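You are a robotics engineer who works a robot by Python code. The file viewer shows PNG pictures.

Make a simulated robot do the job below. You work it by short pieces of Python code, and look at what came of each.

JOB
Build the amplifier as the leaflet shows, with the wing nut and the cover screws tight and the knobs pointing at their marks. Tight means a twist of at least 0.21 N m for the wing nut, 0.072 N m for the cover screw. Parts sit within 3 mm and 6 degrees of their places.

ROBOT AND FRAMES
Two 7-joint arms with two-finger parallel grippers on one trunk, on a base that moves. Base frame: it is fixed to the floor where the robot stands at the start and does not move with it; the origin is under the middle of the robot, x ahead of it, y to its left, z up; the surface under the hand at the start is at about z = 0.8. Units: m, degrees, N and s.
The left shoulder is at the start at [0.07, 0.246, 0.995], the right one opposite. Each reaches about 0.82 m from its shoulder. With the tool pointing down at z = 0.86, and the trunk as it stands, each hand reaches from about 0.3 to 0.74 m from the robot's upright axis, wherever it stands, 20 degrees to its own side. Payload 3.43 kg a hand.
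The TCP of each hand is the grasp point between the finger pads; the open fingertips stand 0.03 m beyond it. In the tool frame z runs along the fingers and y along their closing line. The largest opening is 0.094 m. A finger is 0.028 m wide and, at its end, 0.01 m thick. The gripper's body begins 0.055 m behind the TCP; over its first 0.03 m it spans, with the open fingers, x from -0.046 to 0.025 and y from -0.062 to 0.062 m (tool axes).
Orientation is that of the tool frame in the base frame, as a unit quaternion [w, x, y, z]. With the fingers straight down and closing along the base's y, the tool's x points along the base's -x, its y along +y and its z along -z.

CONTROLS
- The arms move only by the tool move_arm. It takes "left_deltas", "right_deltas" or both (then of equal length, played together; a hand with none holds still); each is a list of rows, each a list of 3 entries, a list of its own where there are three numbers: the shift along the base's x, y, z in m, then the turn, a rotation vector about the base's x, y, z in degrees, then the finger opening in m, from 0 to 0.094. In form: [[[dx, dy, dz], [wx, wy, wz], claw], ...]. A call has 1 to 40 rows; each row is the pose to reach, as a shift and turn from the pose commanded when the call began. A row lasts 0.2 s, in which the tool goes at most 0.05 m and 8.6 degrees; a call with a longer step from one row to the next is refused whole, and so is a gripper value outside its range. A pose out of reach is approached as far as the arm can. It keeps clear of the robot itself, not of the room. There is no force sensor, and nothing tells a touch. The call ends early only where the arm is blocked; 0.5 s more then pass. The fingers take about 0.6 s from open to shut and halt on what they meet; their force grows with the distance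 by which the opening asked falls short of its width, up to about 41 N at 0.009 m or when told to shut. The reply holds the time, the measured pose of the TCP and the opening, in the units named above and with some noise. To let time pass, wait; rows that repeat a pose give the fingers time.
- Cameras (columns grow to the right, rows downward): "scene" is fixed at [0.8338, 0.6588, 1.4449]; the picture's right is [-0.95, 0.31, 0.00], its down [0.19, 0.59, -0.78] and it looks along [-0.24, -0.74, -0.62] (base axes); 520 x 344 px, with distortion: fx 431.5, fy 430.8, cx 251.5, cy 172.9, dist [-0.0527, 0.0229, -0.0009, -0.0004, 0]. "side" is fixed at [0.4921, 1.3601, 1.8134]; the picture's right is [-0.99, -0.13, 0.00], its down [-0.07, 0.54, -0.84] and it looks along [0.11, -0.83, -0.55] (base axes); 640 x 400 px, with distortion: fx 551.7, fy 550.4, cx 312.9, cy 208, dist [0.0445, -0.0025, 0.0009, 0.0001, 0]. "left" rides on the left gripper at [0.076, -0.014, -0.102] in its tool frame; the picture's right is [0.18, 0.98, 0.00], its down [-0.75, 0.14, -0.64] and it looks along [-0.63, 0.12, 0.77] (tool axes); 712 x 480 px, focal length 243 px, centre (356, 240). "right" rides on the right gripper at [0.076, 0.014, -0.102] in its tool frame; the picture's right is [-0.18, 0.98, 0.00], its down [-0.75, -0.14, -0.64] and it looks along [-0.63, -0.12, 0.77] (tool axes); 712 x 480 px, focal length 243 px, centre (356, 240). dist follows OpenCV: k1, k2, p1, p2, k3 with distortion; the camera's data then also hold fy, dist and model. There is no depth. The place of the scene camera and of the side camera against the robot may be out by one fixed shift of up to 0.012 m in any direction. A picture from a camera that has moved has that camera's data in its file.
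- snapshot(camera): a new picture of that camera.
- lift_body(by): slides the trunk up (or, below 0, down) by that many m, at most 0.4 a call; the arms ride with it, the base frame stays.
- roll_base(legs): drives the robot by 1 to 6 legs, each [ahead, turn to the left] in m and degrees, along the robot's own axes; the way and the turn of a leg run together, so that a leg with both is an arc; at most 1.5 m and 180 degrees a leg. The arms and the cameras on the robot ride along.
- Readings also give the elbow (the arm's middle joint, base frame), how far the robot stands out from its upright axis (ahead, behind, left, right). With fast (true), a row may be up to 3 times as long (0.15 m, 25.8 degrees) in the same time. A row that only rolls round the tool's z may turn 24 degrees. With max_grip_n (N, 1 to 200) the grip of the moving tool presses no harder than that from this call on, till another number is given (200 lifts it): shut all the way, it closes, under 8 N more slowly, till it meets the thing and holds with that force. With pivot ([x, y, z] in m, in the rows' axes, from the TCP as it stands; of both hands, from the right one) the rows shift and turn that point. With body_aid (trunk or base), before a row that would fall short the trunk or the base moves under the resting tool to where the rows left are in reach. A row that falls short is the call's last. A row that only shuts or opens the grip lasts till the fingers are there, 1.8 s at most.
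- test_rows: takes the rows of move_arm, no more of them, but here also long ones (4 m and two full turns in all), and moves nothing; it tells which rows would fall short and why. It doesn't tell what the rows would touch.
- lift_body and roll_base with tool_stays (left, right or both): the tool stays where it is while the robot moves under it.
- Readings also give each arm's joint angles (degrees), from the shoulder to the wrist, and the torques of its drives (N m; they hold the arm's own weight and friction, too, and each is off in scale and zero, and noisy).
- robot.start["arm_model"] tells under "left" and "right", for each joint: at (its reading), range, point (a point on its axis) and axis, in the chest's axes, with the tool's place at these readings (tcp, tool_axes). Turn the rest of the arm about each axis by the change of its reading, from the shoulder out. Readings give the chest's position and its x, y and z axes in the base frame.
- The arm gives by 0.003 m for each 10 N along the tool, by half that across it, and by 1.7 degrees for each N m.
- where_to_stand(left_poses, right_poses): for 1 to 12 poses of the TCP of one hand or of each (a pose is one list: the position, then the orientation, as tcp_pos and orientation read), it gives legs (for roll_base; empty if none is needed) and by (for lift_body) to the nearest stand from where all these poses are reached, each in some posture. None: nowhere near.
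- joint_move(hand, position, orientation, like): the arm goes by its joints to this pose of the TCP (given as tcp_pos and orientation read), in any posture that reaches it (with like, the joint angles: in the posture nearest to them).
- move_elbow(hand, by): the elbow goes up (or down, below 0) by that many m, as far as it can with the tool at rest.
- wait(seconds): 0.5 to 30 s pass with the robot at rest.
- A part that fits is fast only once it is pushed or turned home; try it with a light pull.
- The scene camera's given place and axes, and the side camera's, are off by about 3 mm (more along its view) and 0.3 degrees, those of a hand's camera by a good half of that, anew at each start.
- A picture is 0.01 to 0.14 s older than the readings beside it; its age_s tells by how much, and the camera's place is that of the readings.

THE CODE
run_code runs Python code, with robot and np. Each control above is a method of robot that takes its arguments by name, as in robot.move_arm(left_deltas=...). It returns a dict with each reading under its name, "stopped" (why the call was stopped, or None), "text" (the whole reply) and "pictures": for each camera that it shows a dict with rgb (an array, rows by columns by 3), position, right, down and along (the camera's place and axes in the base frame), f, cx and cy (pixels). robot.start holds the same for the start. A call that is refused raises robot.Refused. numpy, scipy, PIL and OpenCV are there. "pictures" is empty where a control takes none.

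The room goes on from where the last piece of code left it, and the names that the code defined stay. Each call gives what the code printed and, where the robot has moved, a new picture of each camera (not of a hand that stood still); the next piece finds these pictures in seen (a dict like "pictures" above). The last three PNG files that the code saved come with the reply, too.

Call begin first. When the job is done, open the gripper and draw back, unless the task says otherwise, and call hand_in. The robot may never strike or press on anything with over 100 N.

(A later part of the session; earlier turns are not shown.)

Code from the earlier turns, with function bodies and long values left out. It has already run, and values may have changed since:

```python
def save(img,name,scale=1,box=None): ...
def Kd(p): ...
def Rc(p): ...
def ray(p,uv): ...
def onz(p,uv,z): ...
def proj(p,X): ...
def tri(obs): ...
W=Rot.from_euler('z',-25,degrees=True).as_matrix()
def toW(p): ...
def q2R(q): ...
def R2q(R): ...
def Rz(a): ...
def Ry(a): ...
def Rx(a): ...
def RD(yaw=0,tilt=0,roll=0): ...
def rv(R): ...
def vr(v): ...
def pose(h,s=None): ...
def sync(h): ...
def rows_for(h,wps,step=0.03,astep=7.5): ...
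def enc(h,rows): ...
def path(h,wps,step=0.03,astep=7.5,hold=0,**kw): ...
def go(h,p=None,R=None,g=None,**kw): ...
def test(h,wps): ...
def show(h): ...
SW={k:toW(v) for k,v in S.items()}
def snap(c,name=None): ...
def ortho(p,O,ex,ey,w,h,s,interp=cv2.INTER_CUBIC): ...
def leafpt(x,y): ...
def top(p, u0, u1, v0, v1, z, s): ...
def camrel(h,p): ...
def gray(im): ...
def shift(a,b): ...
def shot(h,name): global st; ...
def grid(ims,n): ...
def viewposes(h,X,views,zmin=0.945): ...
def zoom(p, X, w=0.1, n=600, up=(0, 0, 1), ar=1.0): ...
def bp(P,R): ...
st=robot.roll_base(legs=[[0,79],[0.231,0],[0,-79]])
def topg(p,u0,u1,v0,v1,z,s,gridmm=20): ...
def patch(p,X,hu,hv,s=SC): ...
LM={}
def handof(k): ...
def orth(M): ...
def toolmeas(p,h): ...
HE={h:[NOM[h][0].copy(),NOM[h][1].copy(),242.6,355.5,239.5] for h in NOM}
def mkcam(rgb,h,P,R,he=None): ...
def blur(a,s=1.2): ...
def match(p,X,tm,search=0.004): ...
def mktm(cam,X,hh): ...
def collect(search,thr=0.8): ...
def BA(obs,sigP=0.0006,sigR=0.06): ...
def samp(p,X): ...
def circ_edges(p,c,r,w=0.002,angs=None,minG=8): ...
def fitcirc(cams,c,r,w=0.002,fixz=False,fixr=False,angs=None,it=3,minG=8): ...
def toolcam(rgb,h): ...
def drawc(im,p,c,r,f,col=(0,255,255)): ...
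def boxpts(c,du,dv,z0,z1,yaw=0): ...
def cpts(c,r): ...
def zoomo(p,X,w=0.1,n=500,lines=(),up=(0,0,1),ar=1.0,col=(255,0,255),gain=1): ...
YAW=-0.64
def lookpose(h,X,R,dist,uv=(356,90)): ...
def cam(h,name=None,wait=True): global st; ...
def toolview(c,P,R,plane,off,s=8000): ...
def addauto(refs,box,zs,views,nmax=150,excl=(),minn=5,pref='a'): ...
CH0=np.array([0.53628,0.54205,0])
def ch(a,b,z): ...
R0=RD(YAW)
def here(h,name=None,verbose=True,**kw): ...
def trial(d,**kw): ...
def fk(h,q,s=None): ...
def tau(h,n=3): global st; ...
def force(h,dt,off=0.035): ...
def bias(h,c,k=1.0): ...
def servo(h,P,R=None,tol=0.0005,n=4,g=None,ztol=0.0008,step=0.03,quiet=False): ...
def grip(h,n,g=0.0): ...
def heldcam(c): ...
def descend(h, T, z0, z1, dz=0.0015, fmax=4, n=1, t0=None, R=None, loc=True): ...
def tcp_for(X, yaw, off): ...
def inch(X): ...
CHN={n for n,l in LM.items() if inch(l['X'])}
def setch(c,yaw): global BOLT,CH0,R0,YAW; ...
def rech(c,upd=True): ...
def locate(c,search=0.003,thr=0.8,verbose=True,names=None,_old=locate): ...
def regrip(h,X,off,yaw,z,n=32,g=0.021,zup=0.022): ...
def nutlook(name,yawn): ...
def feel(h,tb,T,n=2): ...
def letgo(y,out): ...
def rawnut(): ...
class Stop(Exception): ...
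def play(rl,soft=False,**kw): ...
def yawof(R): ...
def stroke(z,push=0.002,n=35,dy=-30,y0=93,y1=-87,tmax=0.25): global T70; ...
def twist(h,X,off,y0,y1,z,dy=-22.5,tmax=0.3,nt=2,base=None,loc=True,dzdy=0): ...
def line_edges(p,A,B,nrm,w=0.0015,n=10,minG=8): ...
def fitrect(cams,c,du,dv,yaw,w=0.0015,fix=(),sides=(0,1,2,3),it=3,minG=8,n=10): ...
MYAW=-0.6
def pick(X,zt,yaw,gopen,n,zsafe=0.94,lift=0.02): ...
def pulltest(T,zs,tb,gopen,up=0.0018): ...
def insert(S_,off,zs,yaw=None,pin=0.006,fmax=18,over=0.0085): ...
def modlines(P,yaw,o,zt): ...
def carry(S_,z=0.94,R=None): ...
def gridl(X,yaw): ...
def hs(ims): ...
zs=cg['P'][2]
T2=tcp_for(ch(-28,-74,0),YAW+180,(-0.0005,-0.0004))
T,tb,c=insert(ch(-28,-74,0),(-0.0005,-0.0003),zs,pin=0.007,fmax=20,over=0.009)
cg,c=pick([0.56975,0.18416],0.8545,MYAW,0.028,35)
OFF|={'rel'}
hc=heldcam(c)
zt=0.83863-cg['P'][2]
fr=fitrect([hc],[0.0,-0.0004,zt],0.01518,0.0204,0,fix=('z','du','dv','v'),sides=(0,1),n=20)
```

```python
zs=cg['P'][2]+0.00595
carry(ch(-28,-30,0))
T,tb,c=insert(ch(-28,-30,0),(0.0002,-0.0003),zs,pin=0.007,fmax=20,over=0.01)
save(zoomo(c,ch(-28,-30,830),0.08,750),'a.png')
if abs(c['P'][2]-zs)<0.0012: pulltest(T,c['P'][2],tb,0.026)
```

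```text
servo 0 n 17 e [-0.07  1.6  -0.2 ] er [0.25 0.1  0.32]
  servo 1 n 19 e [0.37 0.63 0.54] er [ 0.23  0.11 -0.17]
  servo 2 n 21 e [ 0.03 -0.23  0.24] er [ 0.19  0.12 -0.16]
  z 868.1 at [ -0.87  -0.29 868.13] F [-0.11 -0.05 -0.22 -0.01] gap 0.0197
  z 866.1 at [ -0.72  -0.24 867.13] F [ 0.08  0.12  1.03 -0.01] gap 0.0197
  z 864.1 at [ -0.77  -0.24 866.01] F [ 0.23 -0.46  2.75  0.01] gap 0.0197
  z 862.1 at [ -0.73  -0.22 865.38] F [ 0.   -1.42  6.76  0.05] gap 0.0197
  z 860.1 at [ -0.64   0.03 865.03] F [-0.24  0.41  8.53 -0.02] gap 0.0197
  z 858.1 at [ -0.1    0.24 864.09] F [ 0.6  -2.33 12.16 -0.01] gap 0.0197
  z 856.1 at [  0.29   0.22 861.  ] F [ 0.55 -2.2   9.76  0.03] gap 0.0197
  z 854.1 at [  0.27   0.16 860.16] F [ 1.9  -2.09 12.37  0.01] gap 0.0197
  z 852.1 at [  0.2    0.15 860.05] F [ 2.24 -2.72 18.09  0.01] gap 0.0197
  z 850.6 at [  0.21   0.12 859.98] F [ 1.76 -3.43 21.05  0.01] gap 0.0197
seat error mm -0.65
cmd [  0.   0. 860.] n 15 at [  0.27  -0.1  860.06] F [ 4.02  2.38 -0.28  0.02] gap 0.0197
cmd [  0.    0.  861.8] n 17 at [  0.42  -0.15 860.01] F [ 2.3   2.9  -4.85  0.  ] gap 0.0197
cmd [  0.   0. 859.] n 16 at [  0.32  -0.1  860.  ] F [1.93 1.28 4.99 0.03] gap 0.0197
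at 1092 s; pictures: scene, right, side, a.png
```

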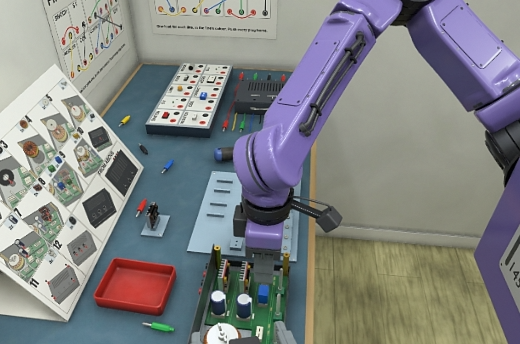

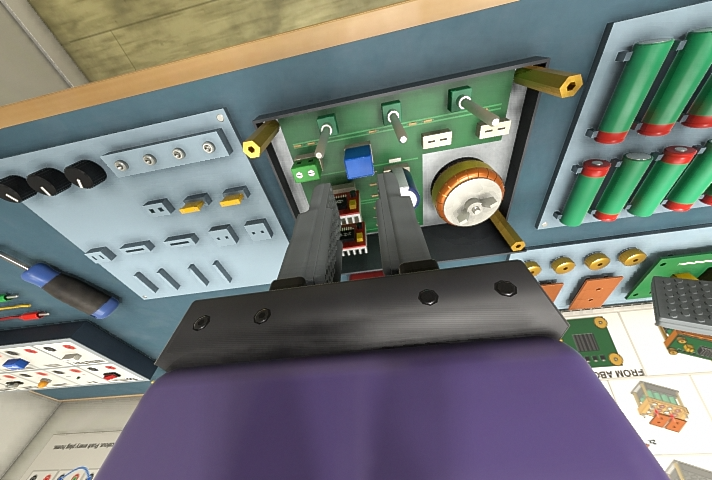

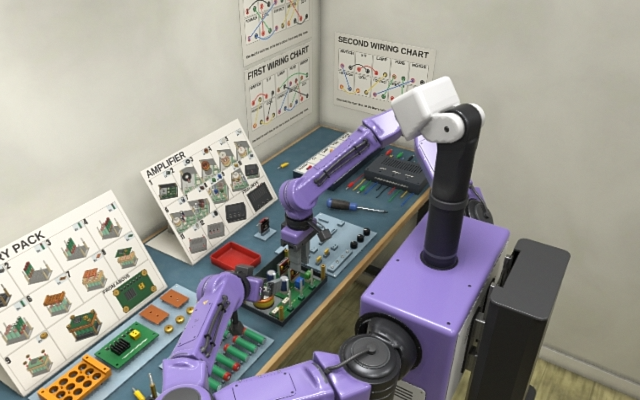

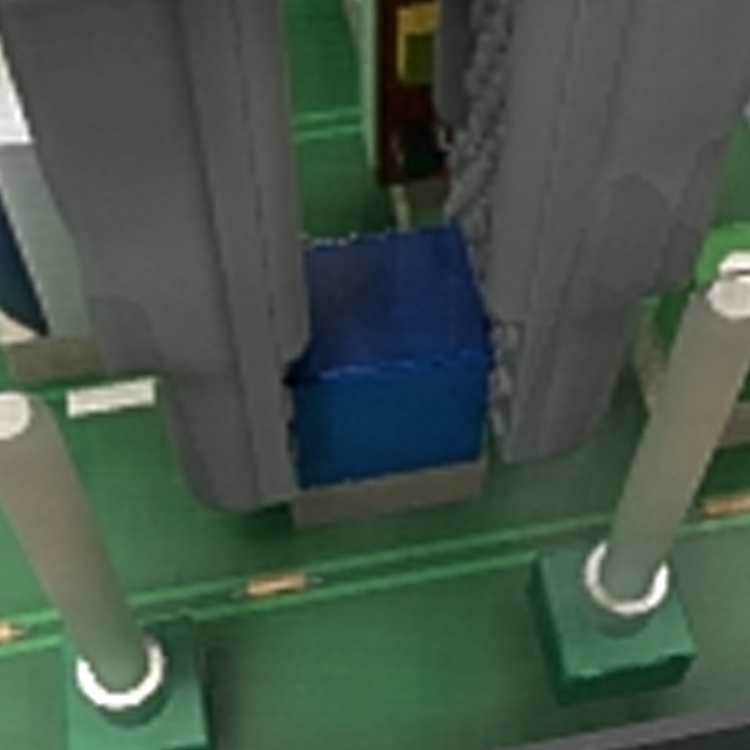

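```python
OFF|={n for n in CHN if abs(LM[n]['L'][0]+0.028)<0.014 and abs(LM[n]['L'][1]+0.030)<0.018}
go('right',ch(10,0,935)); c=rech(cam('right'))
cg,c=pick([0.52554,0.38717],0.8495,MYAW,0.027,35); OFF|={'fu1'}
hc=heldcam(c); zt=0.82755-cg['P'][2]
fr=fitrect([hc],[0.0,-0.0004,zt],0.00495,0.019,0,fix=('z','du','dv','v'),sides=(0,1),n=20,w=0.0012); print(fr)
S_=ch(-29,78,0)
R=RD(-75,55); P=lookpose('left',ch(-29,60,830),R,0.28,(356,100)); print(P,P+R@HE['left'][0]); OBS4=(P,R,None)
path('left',[OBS4])
carry(S_)
c=servo('right',S_+[0,0,0.878],R0,n=2,step=0.015); cl=here('left')
o=np.array([fr[0][0]/1000,-0.00035,0]); X=c['P']+o+[0,0,zt]
L=boxpts(X,0.00495,0.019,X[2]-0.0122,X[2],YAW)+boxpts(X,0.0008,0.015,X[2]-0.0185,X[2]-0.0122,YAW)
save(hs([zoomo(c,X-[0,0,0.012],0.06,750,L),zoomo(cl,X-[0,0,0.015],0.06,750,L)]),'a.png')
```

```text
chassis moved [-0.13 -0.06  0.  ] yaw -0.02 n 33 15
  servo 0 n 4 e [ 0.92 -0.62 -0.71] er [-0.11  0.25 -0.01]
  servo 1 n 3 e [ 0.06 -0.75  0.18] er [-0.08  0.26  0.03]
gap 0.0176
gripped at [  0.2   -0.59 849.53] n 4 F [0.14 0.12 0.3  0.02]
lift F [-0.45  0.01  1.06  0.02]
gap 0.0176
(array([ -0.19,  -0.4 , -21.98,   4.95,  19.  ,  -0.18]), 29, 37)
[0.4797 0.7268 0.953 ] [0.4341 0.8448 0.9495]
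  servo 0 n 18 e [-0.15 -0.78  0.31] er [ 0.   -0.09  0.26]
  servo 1 n 17 e [-0.03 -0.63  0.23] er [-0.03 -0.1  -0.25]
locate n 8 / 14 med 0.64 corr [ 0.04 -0.01 -0.36 -0.09 -0.03  0.44] sd [0.21 0.32 0.23]
at 1113 s; pictures: scene, right, left, side, a.png
```

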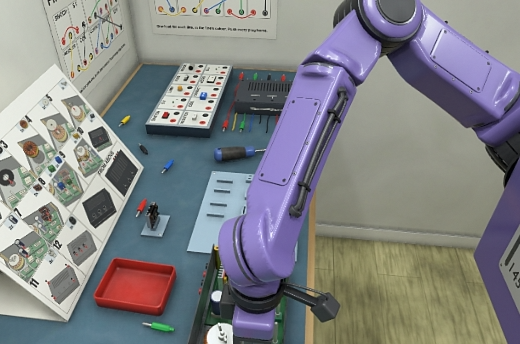

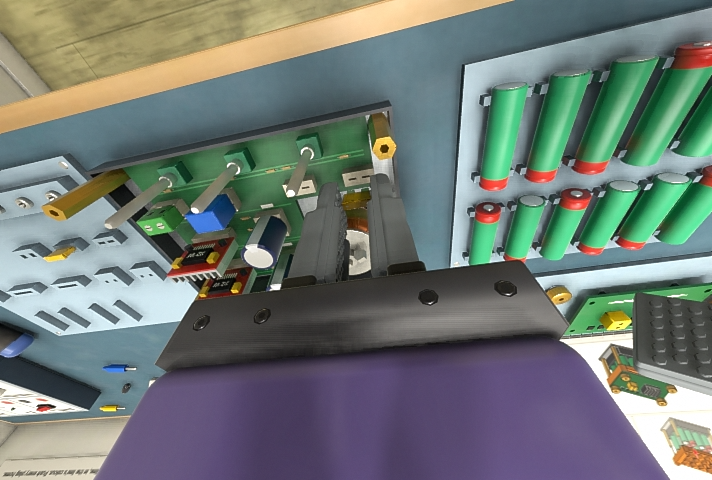

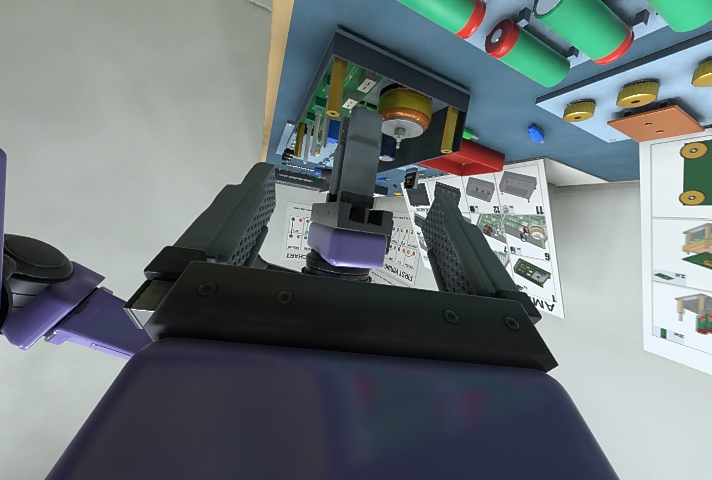

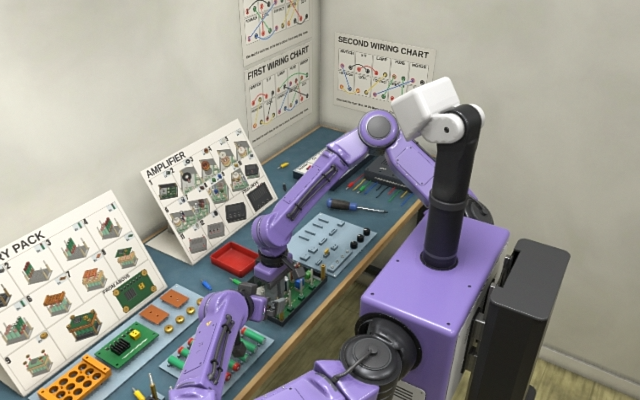

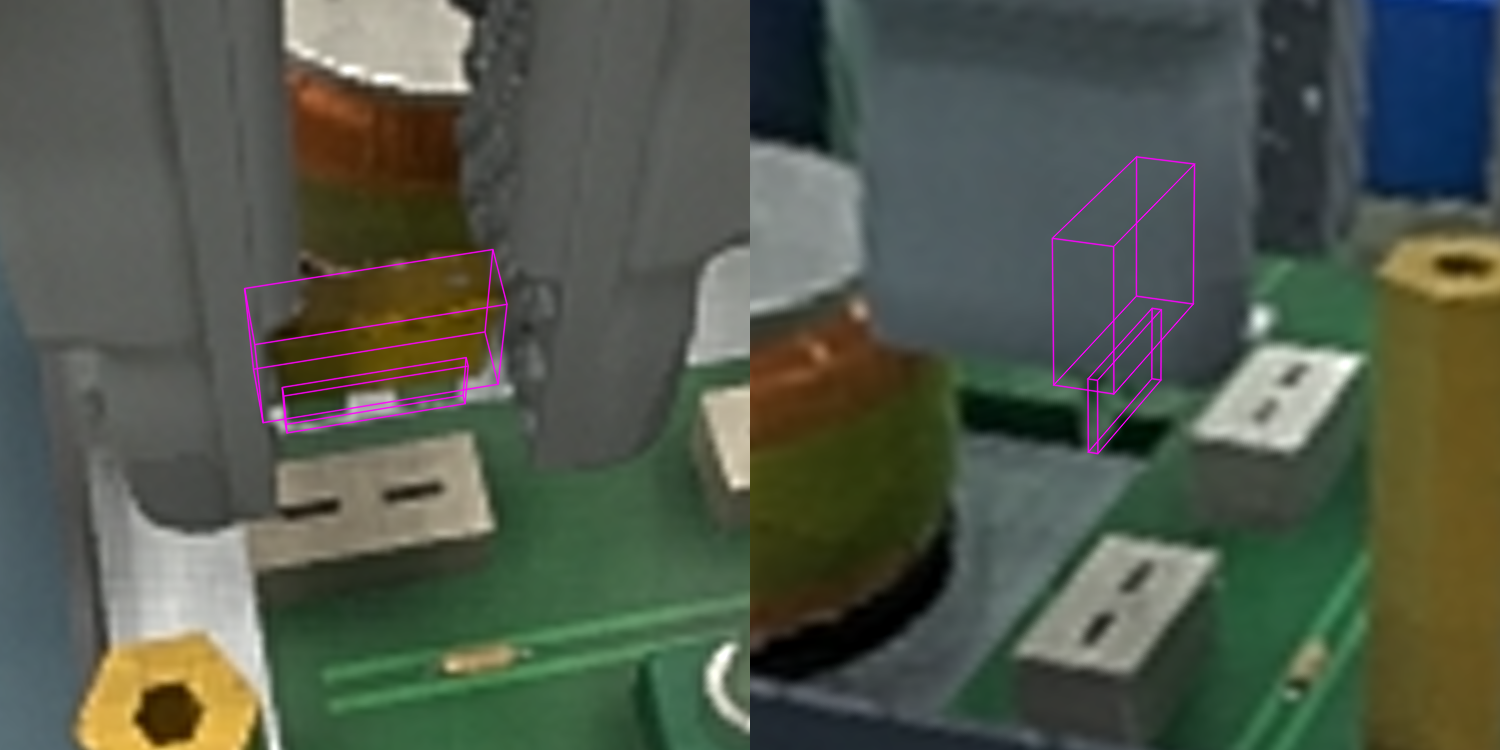

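```python
zs=cg['P'][2]+0.00595
T,tb,c=insert(ch(-29,78,0),(-0.0002,-0.0003),zs,pin=0.007,fmax=17,over=0.009)
X=c['P']+o+[0,0,zt]; cl=here('left')
L=boxpts(ch(-29,78,0),0.00495,0.019,0.8213,0.8335,YAW)
save(hs([zoomo(c,X-[0,0,0.012],0.06,750,L),zoomo(cl,X-[0,0,0.012],0.06,750,L)]),'a.png')
```

```text
servo 0 n 14 e [0.32 1.1  0.96] er [-0.02 -0.1   0.31]
  servo 1 n 12 e [-0.41  0.07 -0.13] er [-0.01 -0.13 -0.2 ]
  z 863.0 at [ -0.37   0.22 862.95] F [-0.14 -0.14  0.28  0.04] gap 0.0176
  z 861.0 at [ -0.39   0.26 861.76] F [ 0.03 -0.1   2.06  0.05] gap 0.0176
  z 859.0 at [ -0.38   0.2  860.6 ] F [-0.5   1.05  4.66 -0.05] gap 0.0176
  z 857.0 at [ -0.44   0.37 859.63] F [-0.11 -0.73  7.25 -0.02] gap 0.0176
  z 855.0 at [ -0.43   0.28 858.78] F [-0.63 -1.48  9.84 -0.04] gap 0.0176
  z 853.0 at [ -0.41   0.38 855.67] F [ 0.   -2.89  8.66 -0.03] gap 0.0176
  z 851.0 at [ -0.55   0.41 855.29] F [ 1.59 -1.63 13.61 -0.04] gap 0.0175
  z 849.0 at [ -0.61   0.43 855.2 ] F [ 1.81 -1.54 15.19 -0.01] gap 0.0175
  z 847.0 at [ -0.7    0.47 854.93] F [ 1.25 -2.43 19.85  0.02] gap 0.0175
seat error mm -0.55
locate n 2 / 5 med 0.73 corr [ 0.28 -0.35  0.3  -0.06 -0.03  0.29] sd [0.27 0.3  0.27]
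at 1128 s; pictures: scene, right, side, a.png
```

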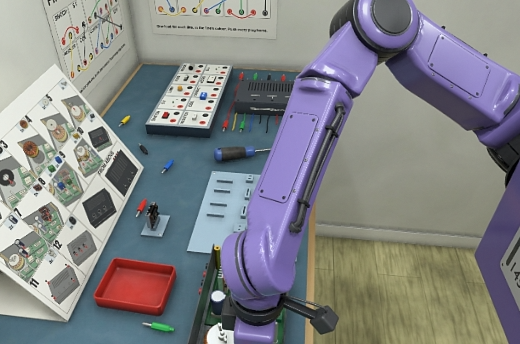

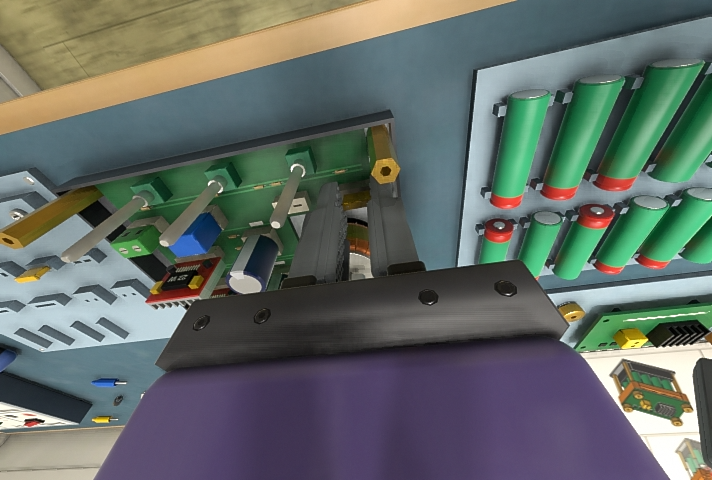

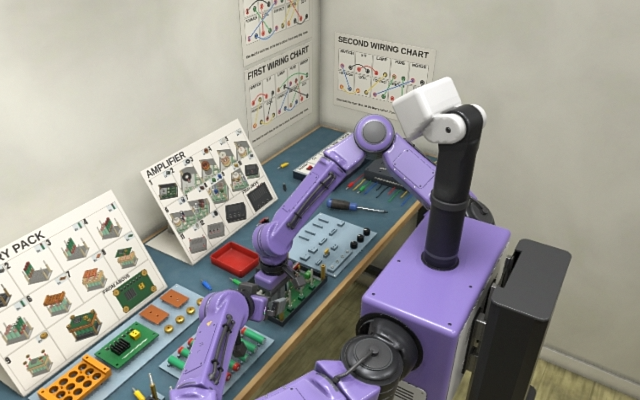

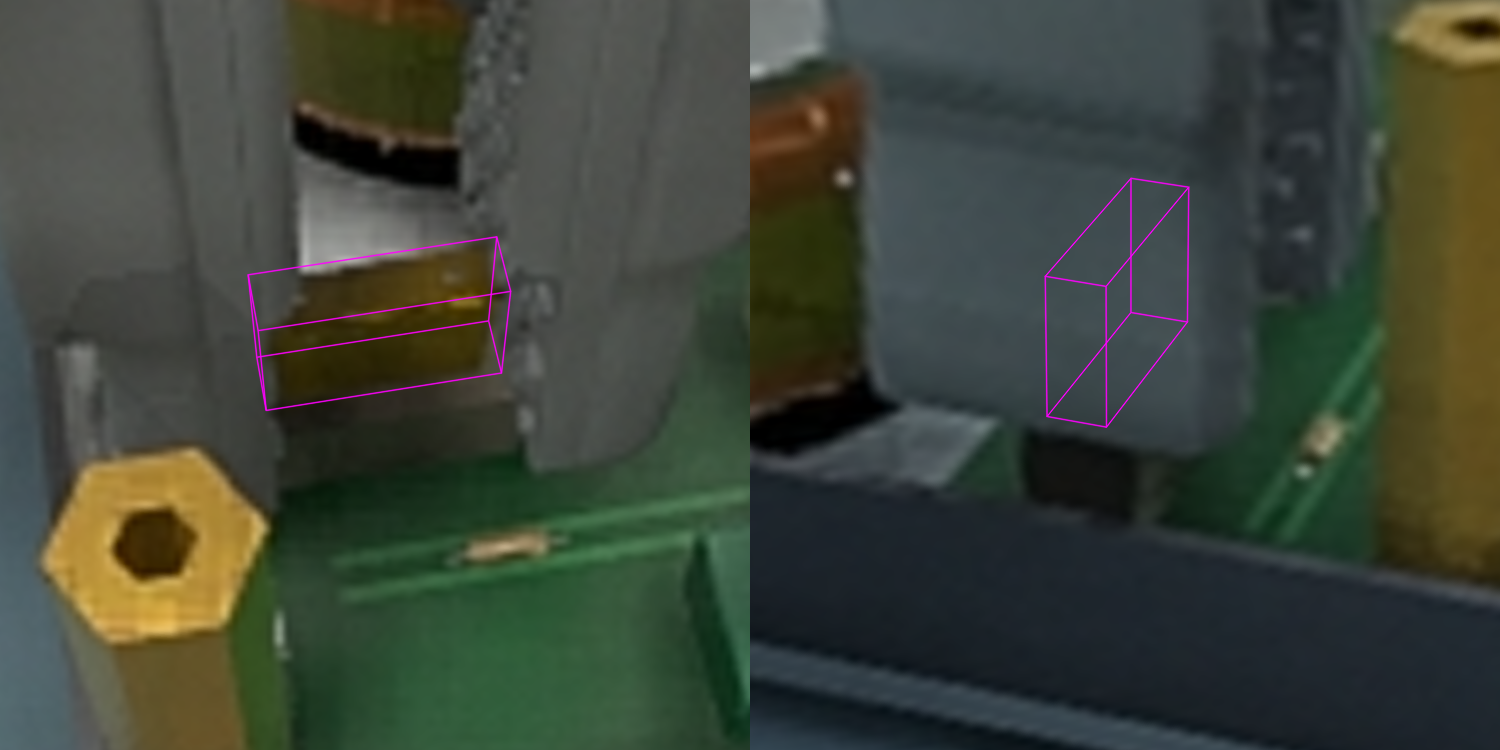

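```python
pulltest(T,c['P'][2]+0.0003,tb,0.025)
OFF|={n for n in CHN if abs(LM[n]['L'][0]+0.029)<0.012 and abs(LM[n]['L'][1]-0.078)<0.018}
go('right',ch(10,0,935)); c=rech(cam('right'))
cg,c=pick([0.52502,0.34514],0.8495,MYAW,0.027,35); OFF|={'fu2'}
hc=heldcam(c); zt=0.82755-cg['P'][2]
fr=fitrect([hc],[0.0,-0.0004,zt],0.00495,0.019,0,fix=('z','du','dv','v'),sides=(0,1),n=20,w=0.0015); print(fr)
ou=(fr[0][0]/1000+(0.52502-cg['P'][0]))/2; print(ou); assert abs(ou)<0.0015 and 0.017<c['gap']<0.019
zs=cg['P'][2]+0.00595
carry(ch(-29,34,0))
T,tb,c=insert(ch(-29,34,0),(ou,-0.0003),zs,pin=0.007,fmax=17,over=0.009)
L=boxpts(ch(-29,34,0),0.00495,0.019,0.8213,0.8335,YAW)
save(zoomo(c,ch(-29,34,825),0.06,750,L),'a.png')
if abs(c['P'][2]-zs)<0.0012: pulltest(T,c['P'][2]+0.0002,tb,0.025)
```

```text
cmd [  0.    0.  855.2] n 10 at [ -0.57   0.44 855.03] F [2.35 0.02 2.86 0.03] gap 0.0175
cmd [  0.   0. 857.] n 10 at [ -0.54   0.45 855.15] F [ 2.35  0.48 -1.64 -0.  ] gap 0.0175
cmd [  0.   0. 858.] n 10 at [ -0.53   0.43 855.22] F [ 2.48  0.76 -3.24  0.01] gap 0.0175
cmd [  0.    0.  854.2] n 11 at [ -0.46   0.35 855.23] F [2.48 1.44 4.76 0.01] gap 0.0175
chassis moved [-0.05  0.05  0.  ] yaw -0.01 n 30 14
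  servo 0 n 7 e [-0.34 -2.47  2.04] er [-0.   -0.17 -0.01]
  servo 1 n 6 e [ 0.68  0.84 -0.31] er [-0.01 -0.21 -0.03]
  servo 2 n 6 e [ 0.16  0.67 -0.51] er [-0.01  0.33 -0.02]
gap 0.018
gripped at [  0.4    0.69 848.83] n 7 F [ 0.26 -0.09  0.2  -0.07]
lift F [-0.01  0.03  0.74  0.01]
gap 0.018
(array([ -0.23,  -0.4 , -21.28,   4.95,  19.  ,   0.96]), 28, 38)
-0.0003125065612428994
  servo 0 n 14 e [ 0.7  -0.44 -0.72] er [ 0.11 -0.27  0.17]
  servo 1 n 14 e [ 0.44 -0.25 -0.22] er [-0.04  0.17 -0.33]
  servo 2 n 14 e [-0.69 -0.4  -0.36] er [ 0.05 -0.32  0.19]
  servo 3 n 14 e [ 0.6  -0.12 -0.5 ] er [0.01 0.2  0.2 ]
  servo 4 n 13 e [-0.1   0.68  0.11] er [0.   0.19 0.18]
  servo 5 n 14 e [-0.22  0.65 -0.07] er [ 0.08 -0.26 -0.31]
  z 862.3 at [ -0.55  -0.16 862.05] F [ 0.31 -0.31  0.89 -0.05] gap 0.018
  z 860.3 at [ -0.54   0.05 860.63] F [ 0.05  0.36  1.85 -0.04] gap 0.018
  z 858.3 at [ -0.43   0.17 859.65] F [ 0.65 -0.32  5.45 -0.01] gap 0.018
  z 856.3 at [ -0.44   0.31 858.24] F [ 0.36 -0.5   7.99 -0.02] gap 0.018
  z 854.3 at [ -0.56   0.05 857.49] F [ 1.87  0.68 10.41 -0.05] gap 0.018
  z 852.3 at [ -0.51   0.   854.6 ] F [ 2.39 -0.4   8.68 -0.04] gap 0.018
  z 850.3 at [ -0.55   0.03 854.47] F [ 2.2  -1.29 11.72 -0.05] gap 0.018
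  z 848.3 at [ -0.58   0.04 854.42] F [ 2.25 -1.03 14.88 -0.08] gap 0.018
  z 846.3 at [ -0.52   0.15 854.27] F [ 0.22 -2.33 18.85 -0.05] gap 0.018
seat error mm -0.51
cmd [  0.    0.  854.5] n 13 at [ -0.45   0.04 854.32] F [ 2.14  0.12  3.56 -0.02] gap 0.018
cmd [  0.    0.  856.3] n 13 at [ -0.42   0.12 854.44] F [ 2.68  0.9  -1.48 -0.05] gap 0.018
cmd [  0.    0.  857.3] n 13 at [ -0.41   0.11 854.51] F [ 2.69  1.29 -3.77 -0.06] gap 0.018
cmd [  0.    0.  853.5] n 12 at [ -0.59   0.13 854.5 ] F [ 4.29  0.09  3.08 -0.05] gap 0.018
at 1182 s; pictures: scene, right, side, a.png
```

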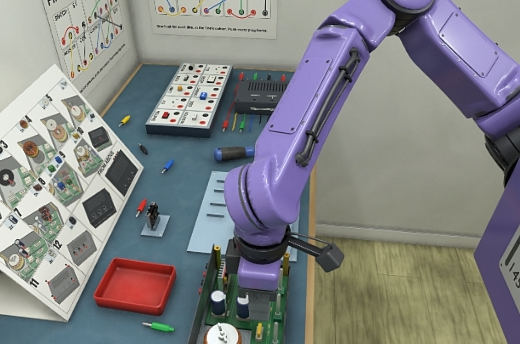

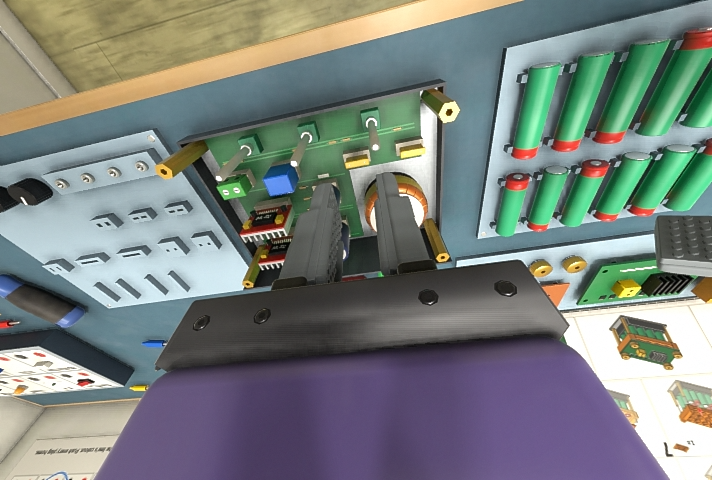

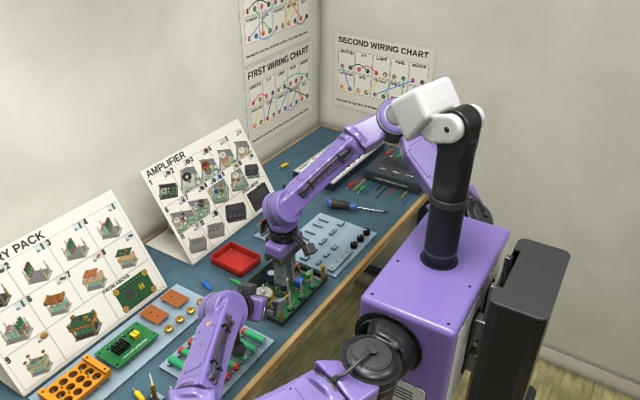

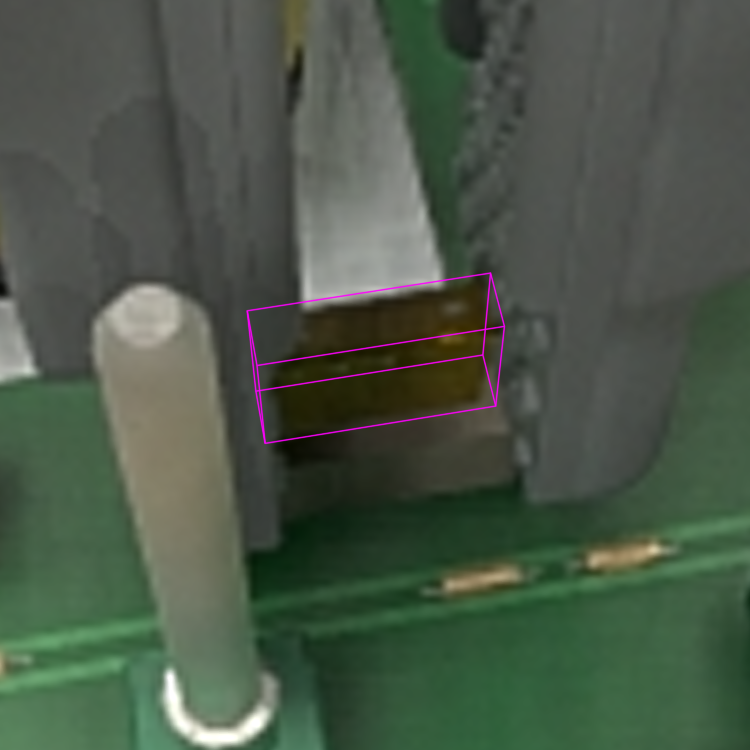

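```python
OFF|={n for n in CHN if abs(LM[n]['L'][0]+0.029)<0.012 and abs(LM[n]['L'][1]-0.034)<0.018}
path('left',[([0.46,0.82,1.02],RD(-50,30),None)],step=0.04)
go('right',ch(0,0,950),None,0.094)
poses=viewposes('right',ch(0,0,820),[(0,0,(356,120)),(0,25,(356,110)),(60,10,(356,110)),(20,-14,(356,130)),(-60,5,(356,120))],0.955)
IV=[]
for i,w in enumerate(poses):
    path('right',[w],step=0.04); c=cam('right')
    c=rech(c) if i==0 else locate(c,verbose=False); IV.append(c)
def loc(x): return np.round(np.r_[(Rz(-YAW)@(np.array([x[0],x[1],0])/1000-CH0))[:2]*1000,x[2:]],2)
for a in(42,0): print('cap',a,loc(fitcirc(IV,ch(a,0,857.3),0.01)[0]))
for a in(40,4): print('mod',a+4.93,loc(fitrect(IV,ch(a+4.93,-56,857),0.00824,0.0402,YAW)[0]))
print('rel',loc(fitrect(IV,ch(-28,-30,844.4),0.01518,0.0204,YAW)[0]))
print('ter',loc(fitrect(IV,ch(-28,-74,838.4),0.01263,0.02065,YAW)[0]))
for b in(78,34): print('fuse',b,loc(fitrect(IV,ch(-29,b,833.5),0.00495,0.019,YAW)[0]))
print('disc',loc(fitcirc(IV,ch(24,60,841.3),0.024)[0]),'YAW',YAW)
save(zoomo(IV[1],ch(0,0,830),0.28,1500,ar=0.7),'a.png')
save(top(IV[3],0.44,0.64,0.41,0.67,0.835,5500),'b.png')
```

```text
chassis moved [-0.   -0.19  0.  ] yaw 0.0 n 22 16
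cap 42 [ 42.08  -0.18 857.47  10.04]
cap 0 [  0.04   0.32 857.49   9.99]
mod 44.93 [ 45.17 -56.27 857.15   8.56  40.6   -1.16]
mod 8.93 [  9.02 -55.74 857.28   8.58  40.32  -0.38]
rel [-28.22 -30.   845.43  15.22  20.49  -1.07]
ter [-28.   -73.95 838.37  12.52  20.69  -0.24]
fuse 78 [-28.84  78.56 833.2    5.    19.04  -0.52]
fuse 34 [-29.03  34.23 833.4    4.75  19.05  -0.62]
disc [ 24.13  60.33 840.87  24.08] YAW -0.8940430865886537
at 1196 s; pictures: scene, right, left, side, a.png, b.png
```

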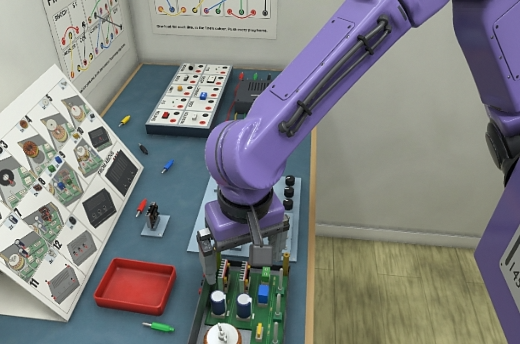

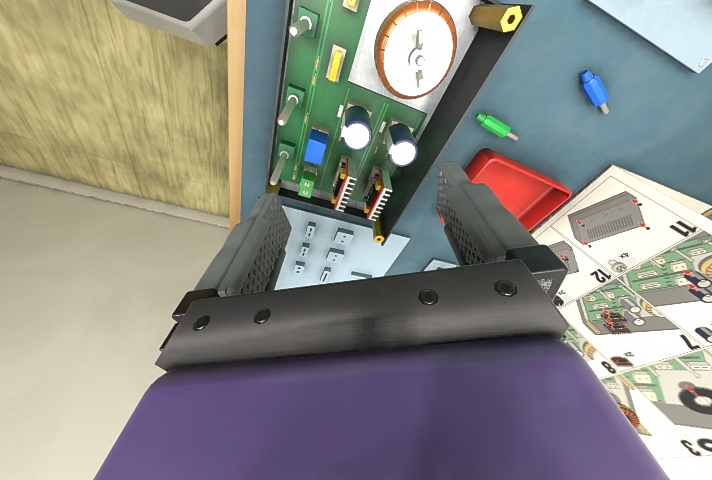

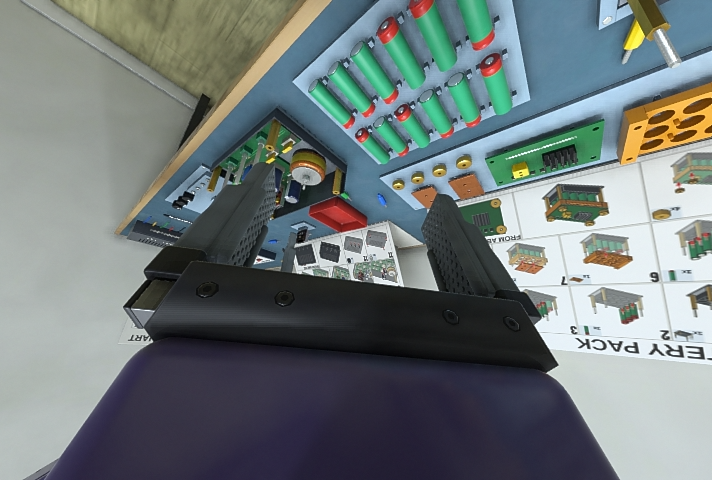

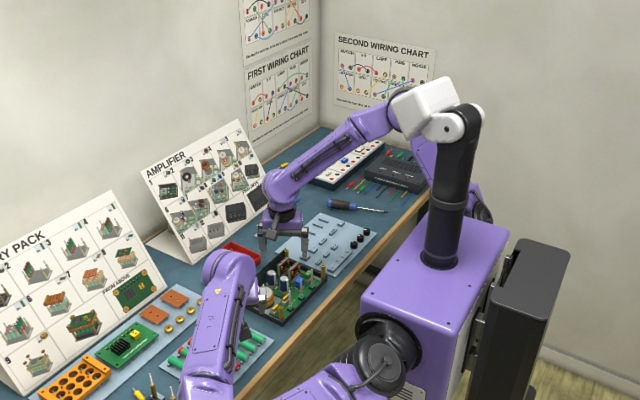

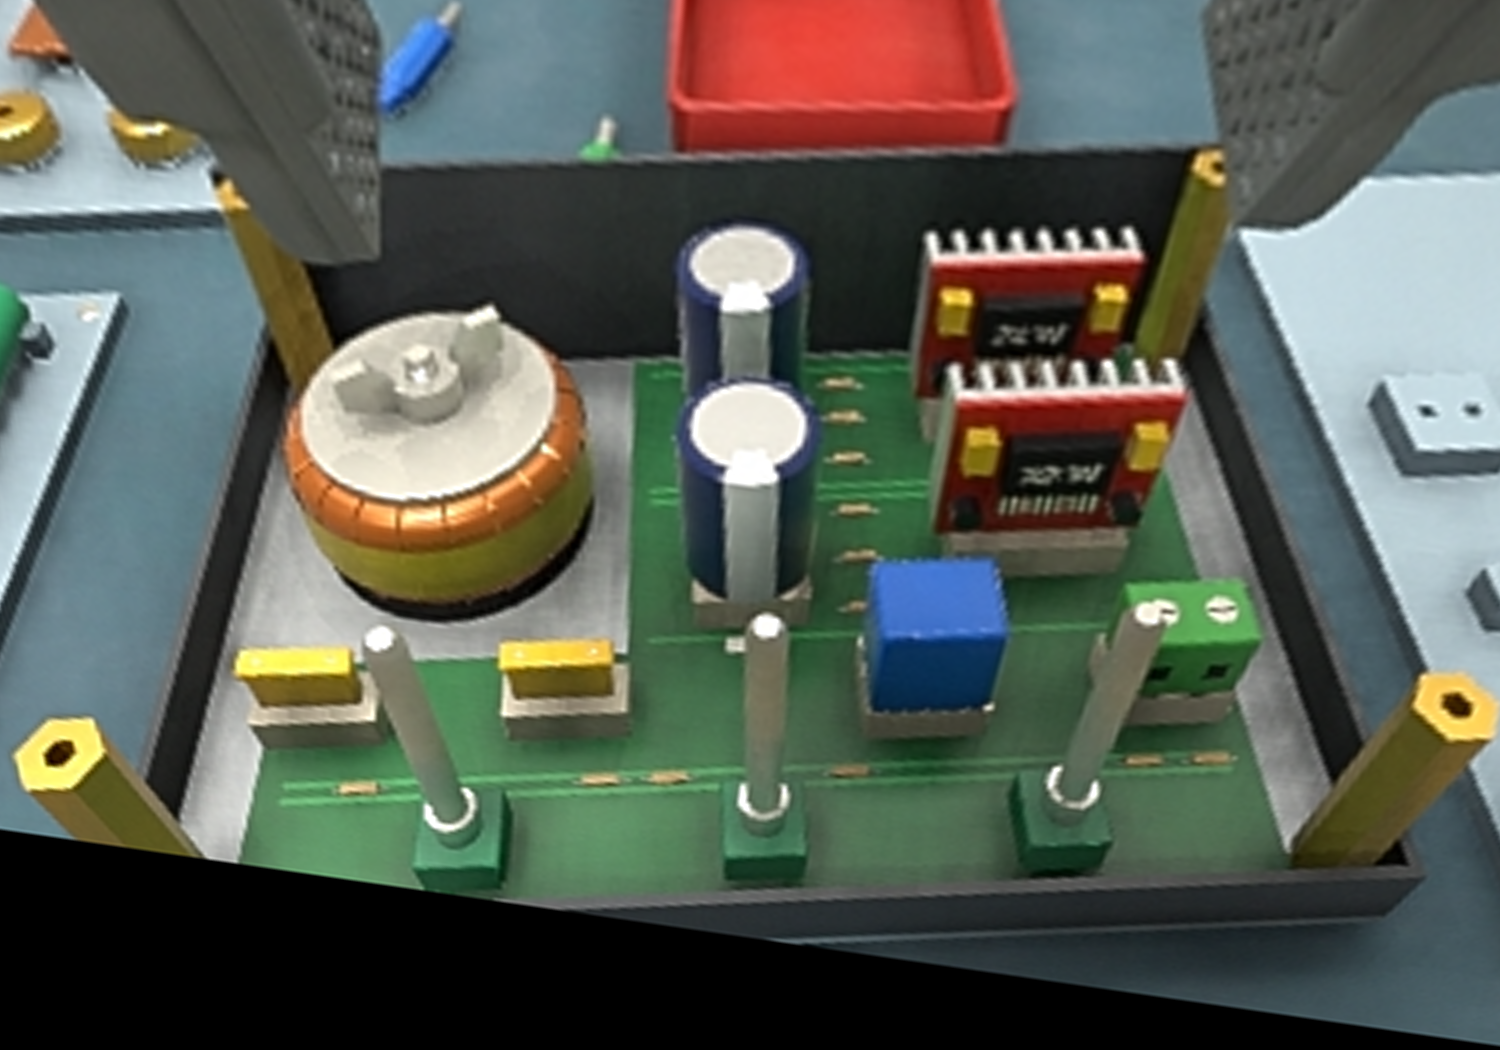

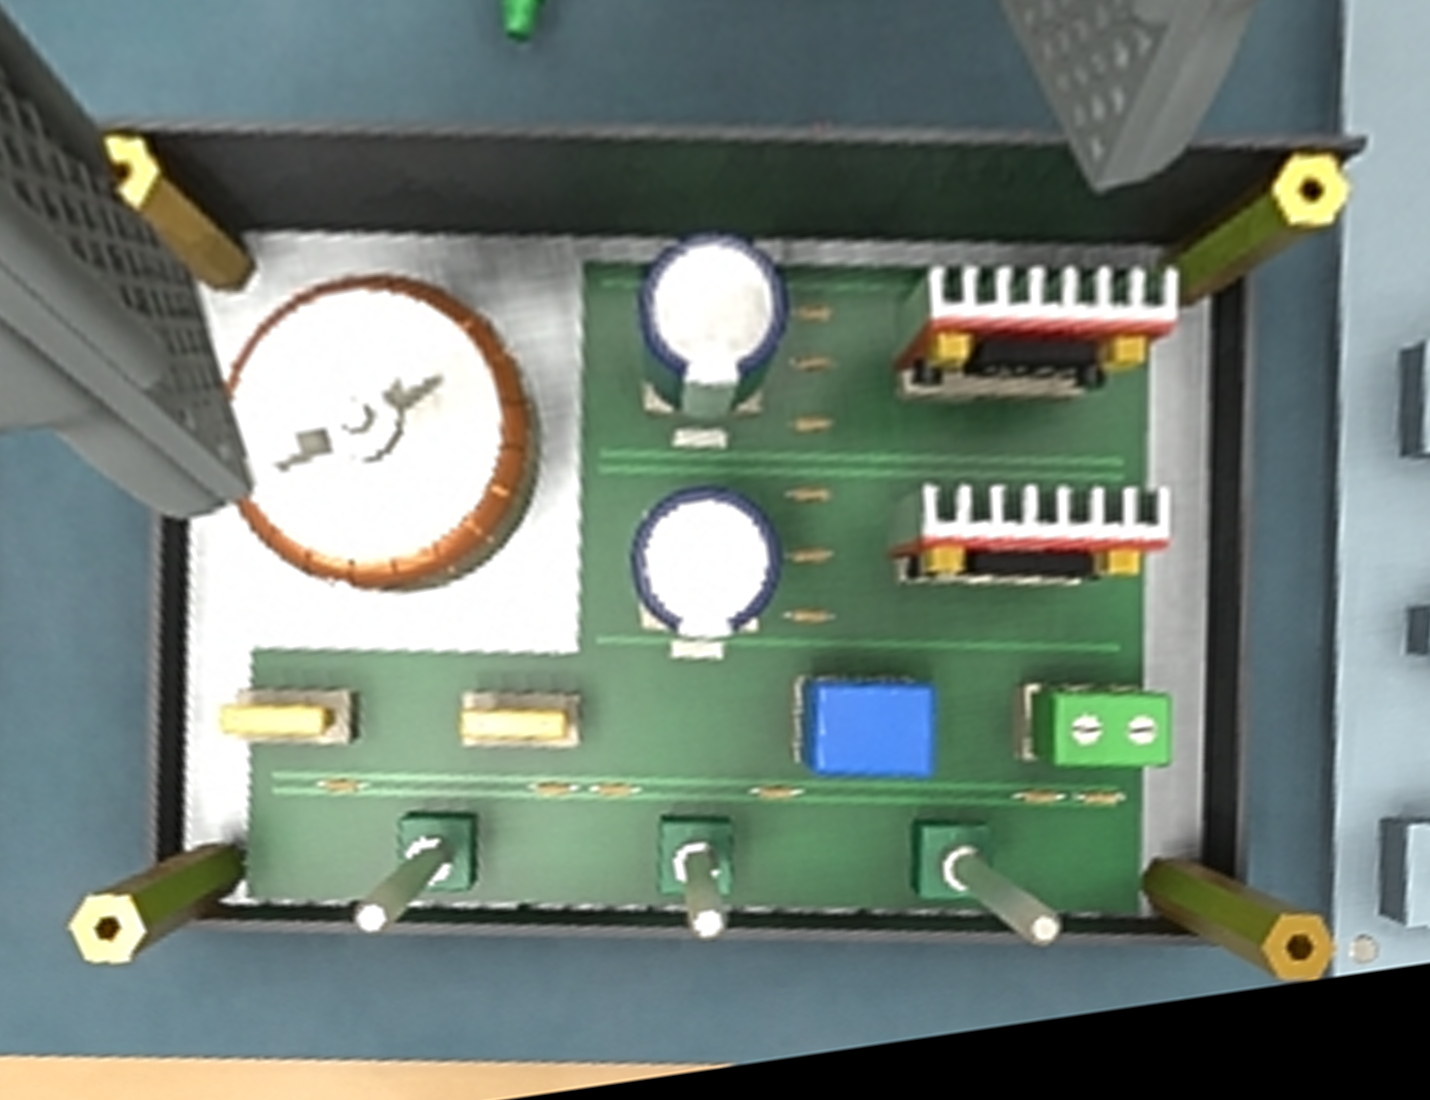

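```python
path('right',[([0.5,0.5,1.0],RD(0),None),([0.46,0.40,1.05],RD(0),None)],step=0.04)
go('left',[0.46,0.84,1.05],RD(0),step=0.04)
print(st['stands out'],st['robot x, y, heading'],W.T@np.array(st['chest position']))
print('corner',onz(SW['scene'],(424/3,190/3),0.802),onz(SW['scene'],(947/3,218/3),0.802))
for uv in[(95,160),(122,338)]: print(onz(SW['right'],uv,0.802))
print('floor line',onz(SW['right'],(236,52),0.0),onz(SW['right'],(236,0),0.0), onz(SW['scene'],(330,238),0.0),onz(SW['scene'],(430,247),0.0))
for uv in[(222/3,30+153/3),(712/3,30+266/3),(442/3,30+659/3)]: print('cover',onz(SW['right'],uv,0.844))
```

```text
[0.459, 0.272, 0.539, 0.547] [0.3247, 0.5527, -23.7] [0.0591 0.6382 1.0919]
corner [ 1.0345 -0.4203  0.802 ] [ 0.4231 -0.417   0.802 ]
[ 0.5465 -0.3114  0.802 ]
[ 1.0346 -0.4335  0.802 ]
floor line [ 0.4985 -0.4296  0.    ] [ 0.3591 -0.4219  0.    ] [ 0.2846 -0.4202  0.    ] [-0.1589 -0.4161  0.    ]
cover [ 0.4414 -0.2587  0.844 ]
cover [ 0.4373 -0.1197  0.844 ]
cover [ 0.6493 -0.2535  0.844 ]
at 1201 s; pictures: scene, right, left, side
```

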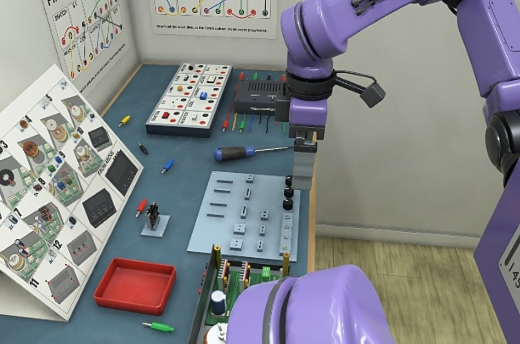

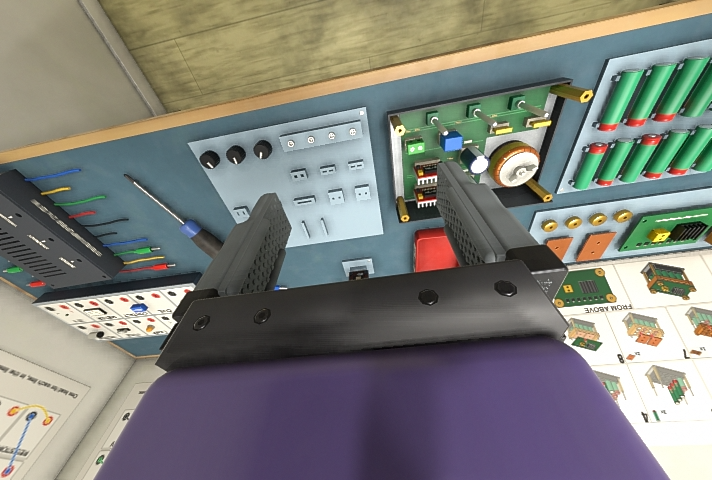

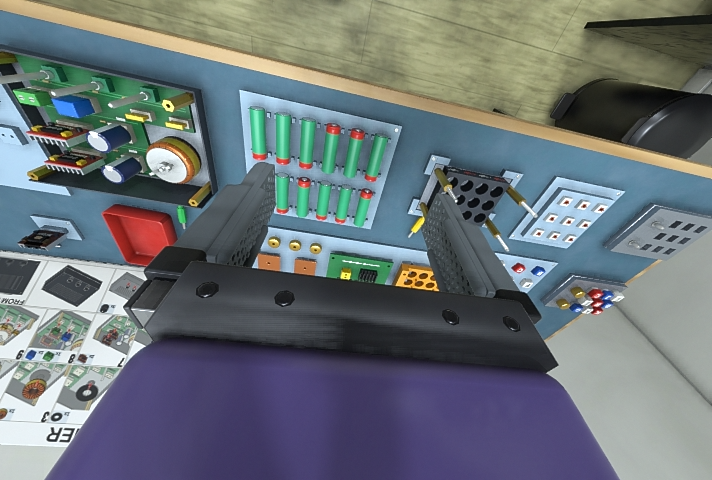

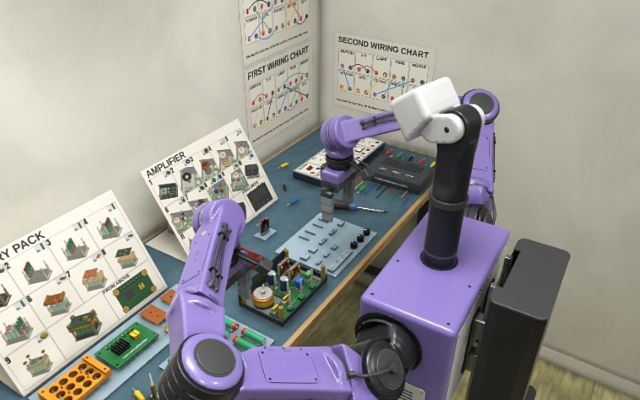

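```python
def basepose():
    x,y,hd=st['robot x, y, heading']; p=W.T@np.array([x,y,0]); return p[0],p[1],hd+25
def drive(u,v,hd,back=False):
    global st
    u0,v0,h0=basepose(); a=np.degrees(np.arctan2(v-v0,u-u0)); d=float(np.hypot(v-v0,u-u0))
    if back: a+=180; d=-d
    wrap=lambda x:float((x+180)%360-180)
    legs=[[0,wrap(a-h0)],[d,0],[0,wrap(hd-a)]]; print(legs)
    st=robot.roll_base(legs=legs); print(st['stopped'],[l for l in st['text'].split('\n') if 'bump' in l or 'short' in l])
    st=robot.wait(seconds=0.5)
    sync('left');sync('right'); print('base',basepose(),st['stands out'])
drive(0.11,0.19,-38)
show('left');show('right')
```

```text
[[0, -85.02175107360299], [0.45084438372416835, 0], [0, 45.721751073603]]
None []
base (np.float64(0.09917225936285522), np.float64(0.18295330817688588), -38.5) [0.459, 0.272, 0.539, 0.547]
left t 1210.5 p [0.5369 0.0808 1.0499] err mm [0. 0. 0.] rot err [0. 0. 0.] gap 0.0941 q [136.9, 54.4, 64.7, 119.4, -25.3, -109.6, 93.3] tau [7.69, -2.89, 6.99, -3.1, 0.07, 0.06, 0.05]
right t 1210.5 p [ 0.259  -0.2598  1.0486] err mm [0. 0. 0.] rot err [0. 0. 0.] gap 0.0933 q [163.9, 52.9, 34.1, 121.9, -22.7, -98.8, 77.1] tau [7.66, -4.71, 6.97, -4.92, -0.04, 0.02, -0.07]
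at 1210 s; pictures: scene, right, left, side
```

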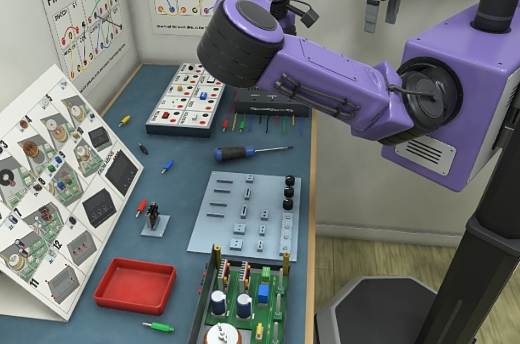

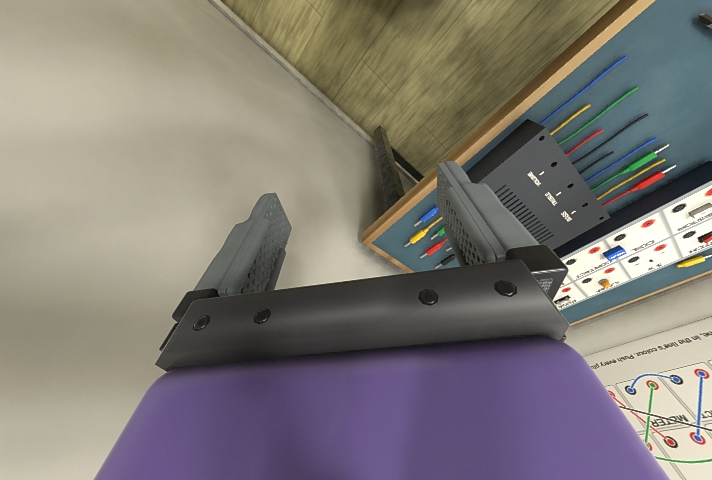

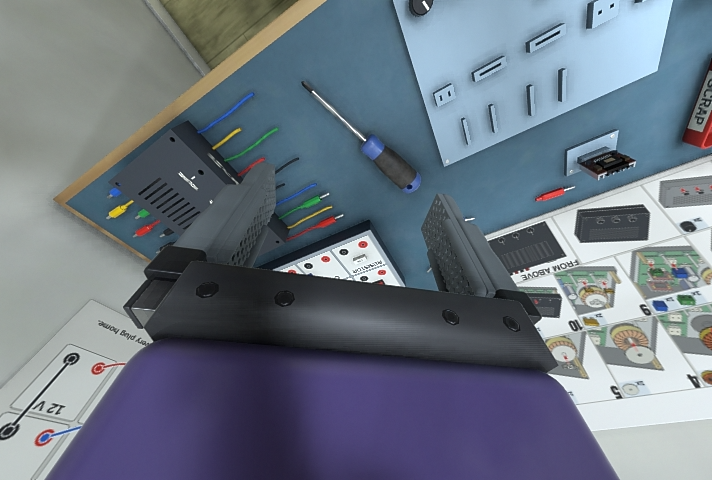

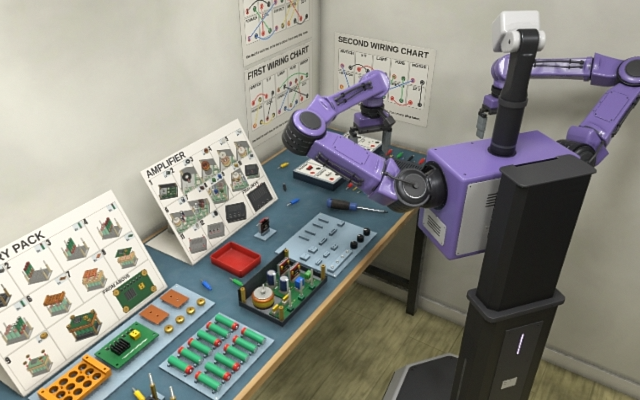

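```python
CV0=np.array([0.544,-0.187,0.84])
poses=viewposes('left',CV0,[(-90,-10,(356,130)),(-90,30,(356,110)),(-45,0,(356,120)),(0,-10,(356,130))],0.97)
poses+=viewposes('left',[0.66,-0.18,0.83],[(-90,-5,(356,120))],0.97)
poses+=viewposes('left',[0.56,0.03,0.81],[(-90,-10,(356,120)),(-20,10,(356,120))],0.95)
for w in poses: print(w[0])
print(test('left',poses))
CVS=[]
for w in poses:
    path('left',[w],step=0.04); CVS.append(cam('left'))
save(topg(CVS[0],0.40,0.72,-0.36,0.0,0.844,4000),'a.png')
save(topg(CVS[4],0.50,0.80,-0.36,0.0,0.844,4000),'b.png')
save(zoomo(CVS[1],CV0,0.36,1400,ar=0.6,gain=1.3),'c.png')
```

```text
[ 0.5449 -0.221   0.9711]
[ 0.5478 -0.1403  0.9734]
[ 0.5598 -0.1991  0.9723]
[ 0.578  -0.1861  0.9711]
[ 0.6619 -0.209   0.9749]
[ 0.5619 -0.0115  0.9518]
[0.5537 0.0346 0.9528]
left hand would fall short: row 2, 6, 7, 8 (row 2: joint 2 at its end (1 is at the shoulder); short by 0.007 m and 1.0 degrees; another posture of the arm reaches the last pose; with body_aid the robot looks for a place from which the rows are in reach)
STOPPED None ['left hand out of reach, approached as far as the arm can: row 8 (row 8: the arm is stretched; short by 0.007 m and 1.0 degrees)']
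Traceback (most recent call last):
  File "code94", line 10, in <module>
    path('left',[w],step=0.04); CVS.append(cam('left'))
    ~~~~^^^^^^^^^^^^^^^^^^^^^^
  File "code5", line 56, in path
    return play({h:rows},**kw)
  File "code63", line 6, in play
    if not ok and not soft: raise Stop()
                            ^^^^^^^^^^^^
Stop
at 1213 s; pictures: scene, left, side
```

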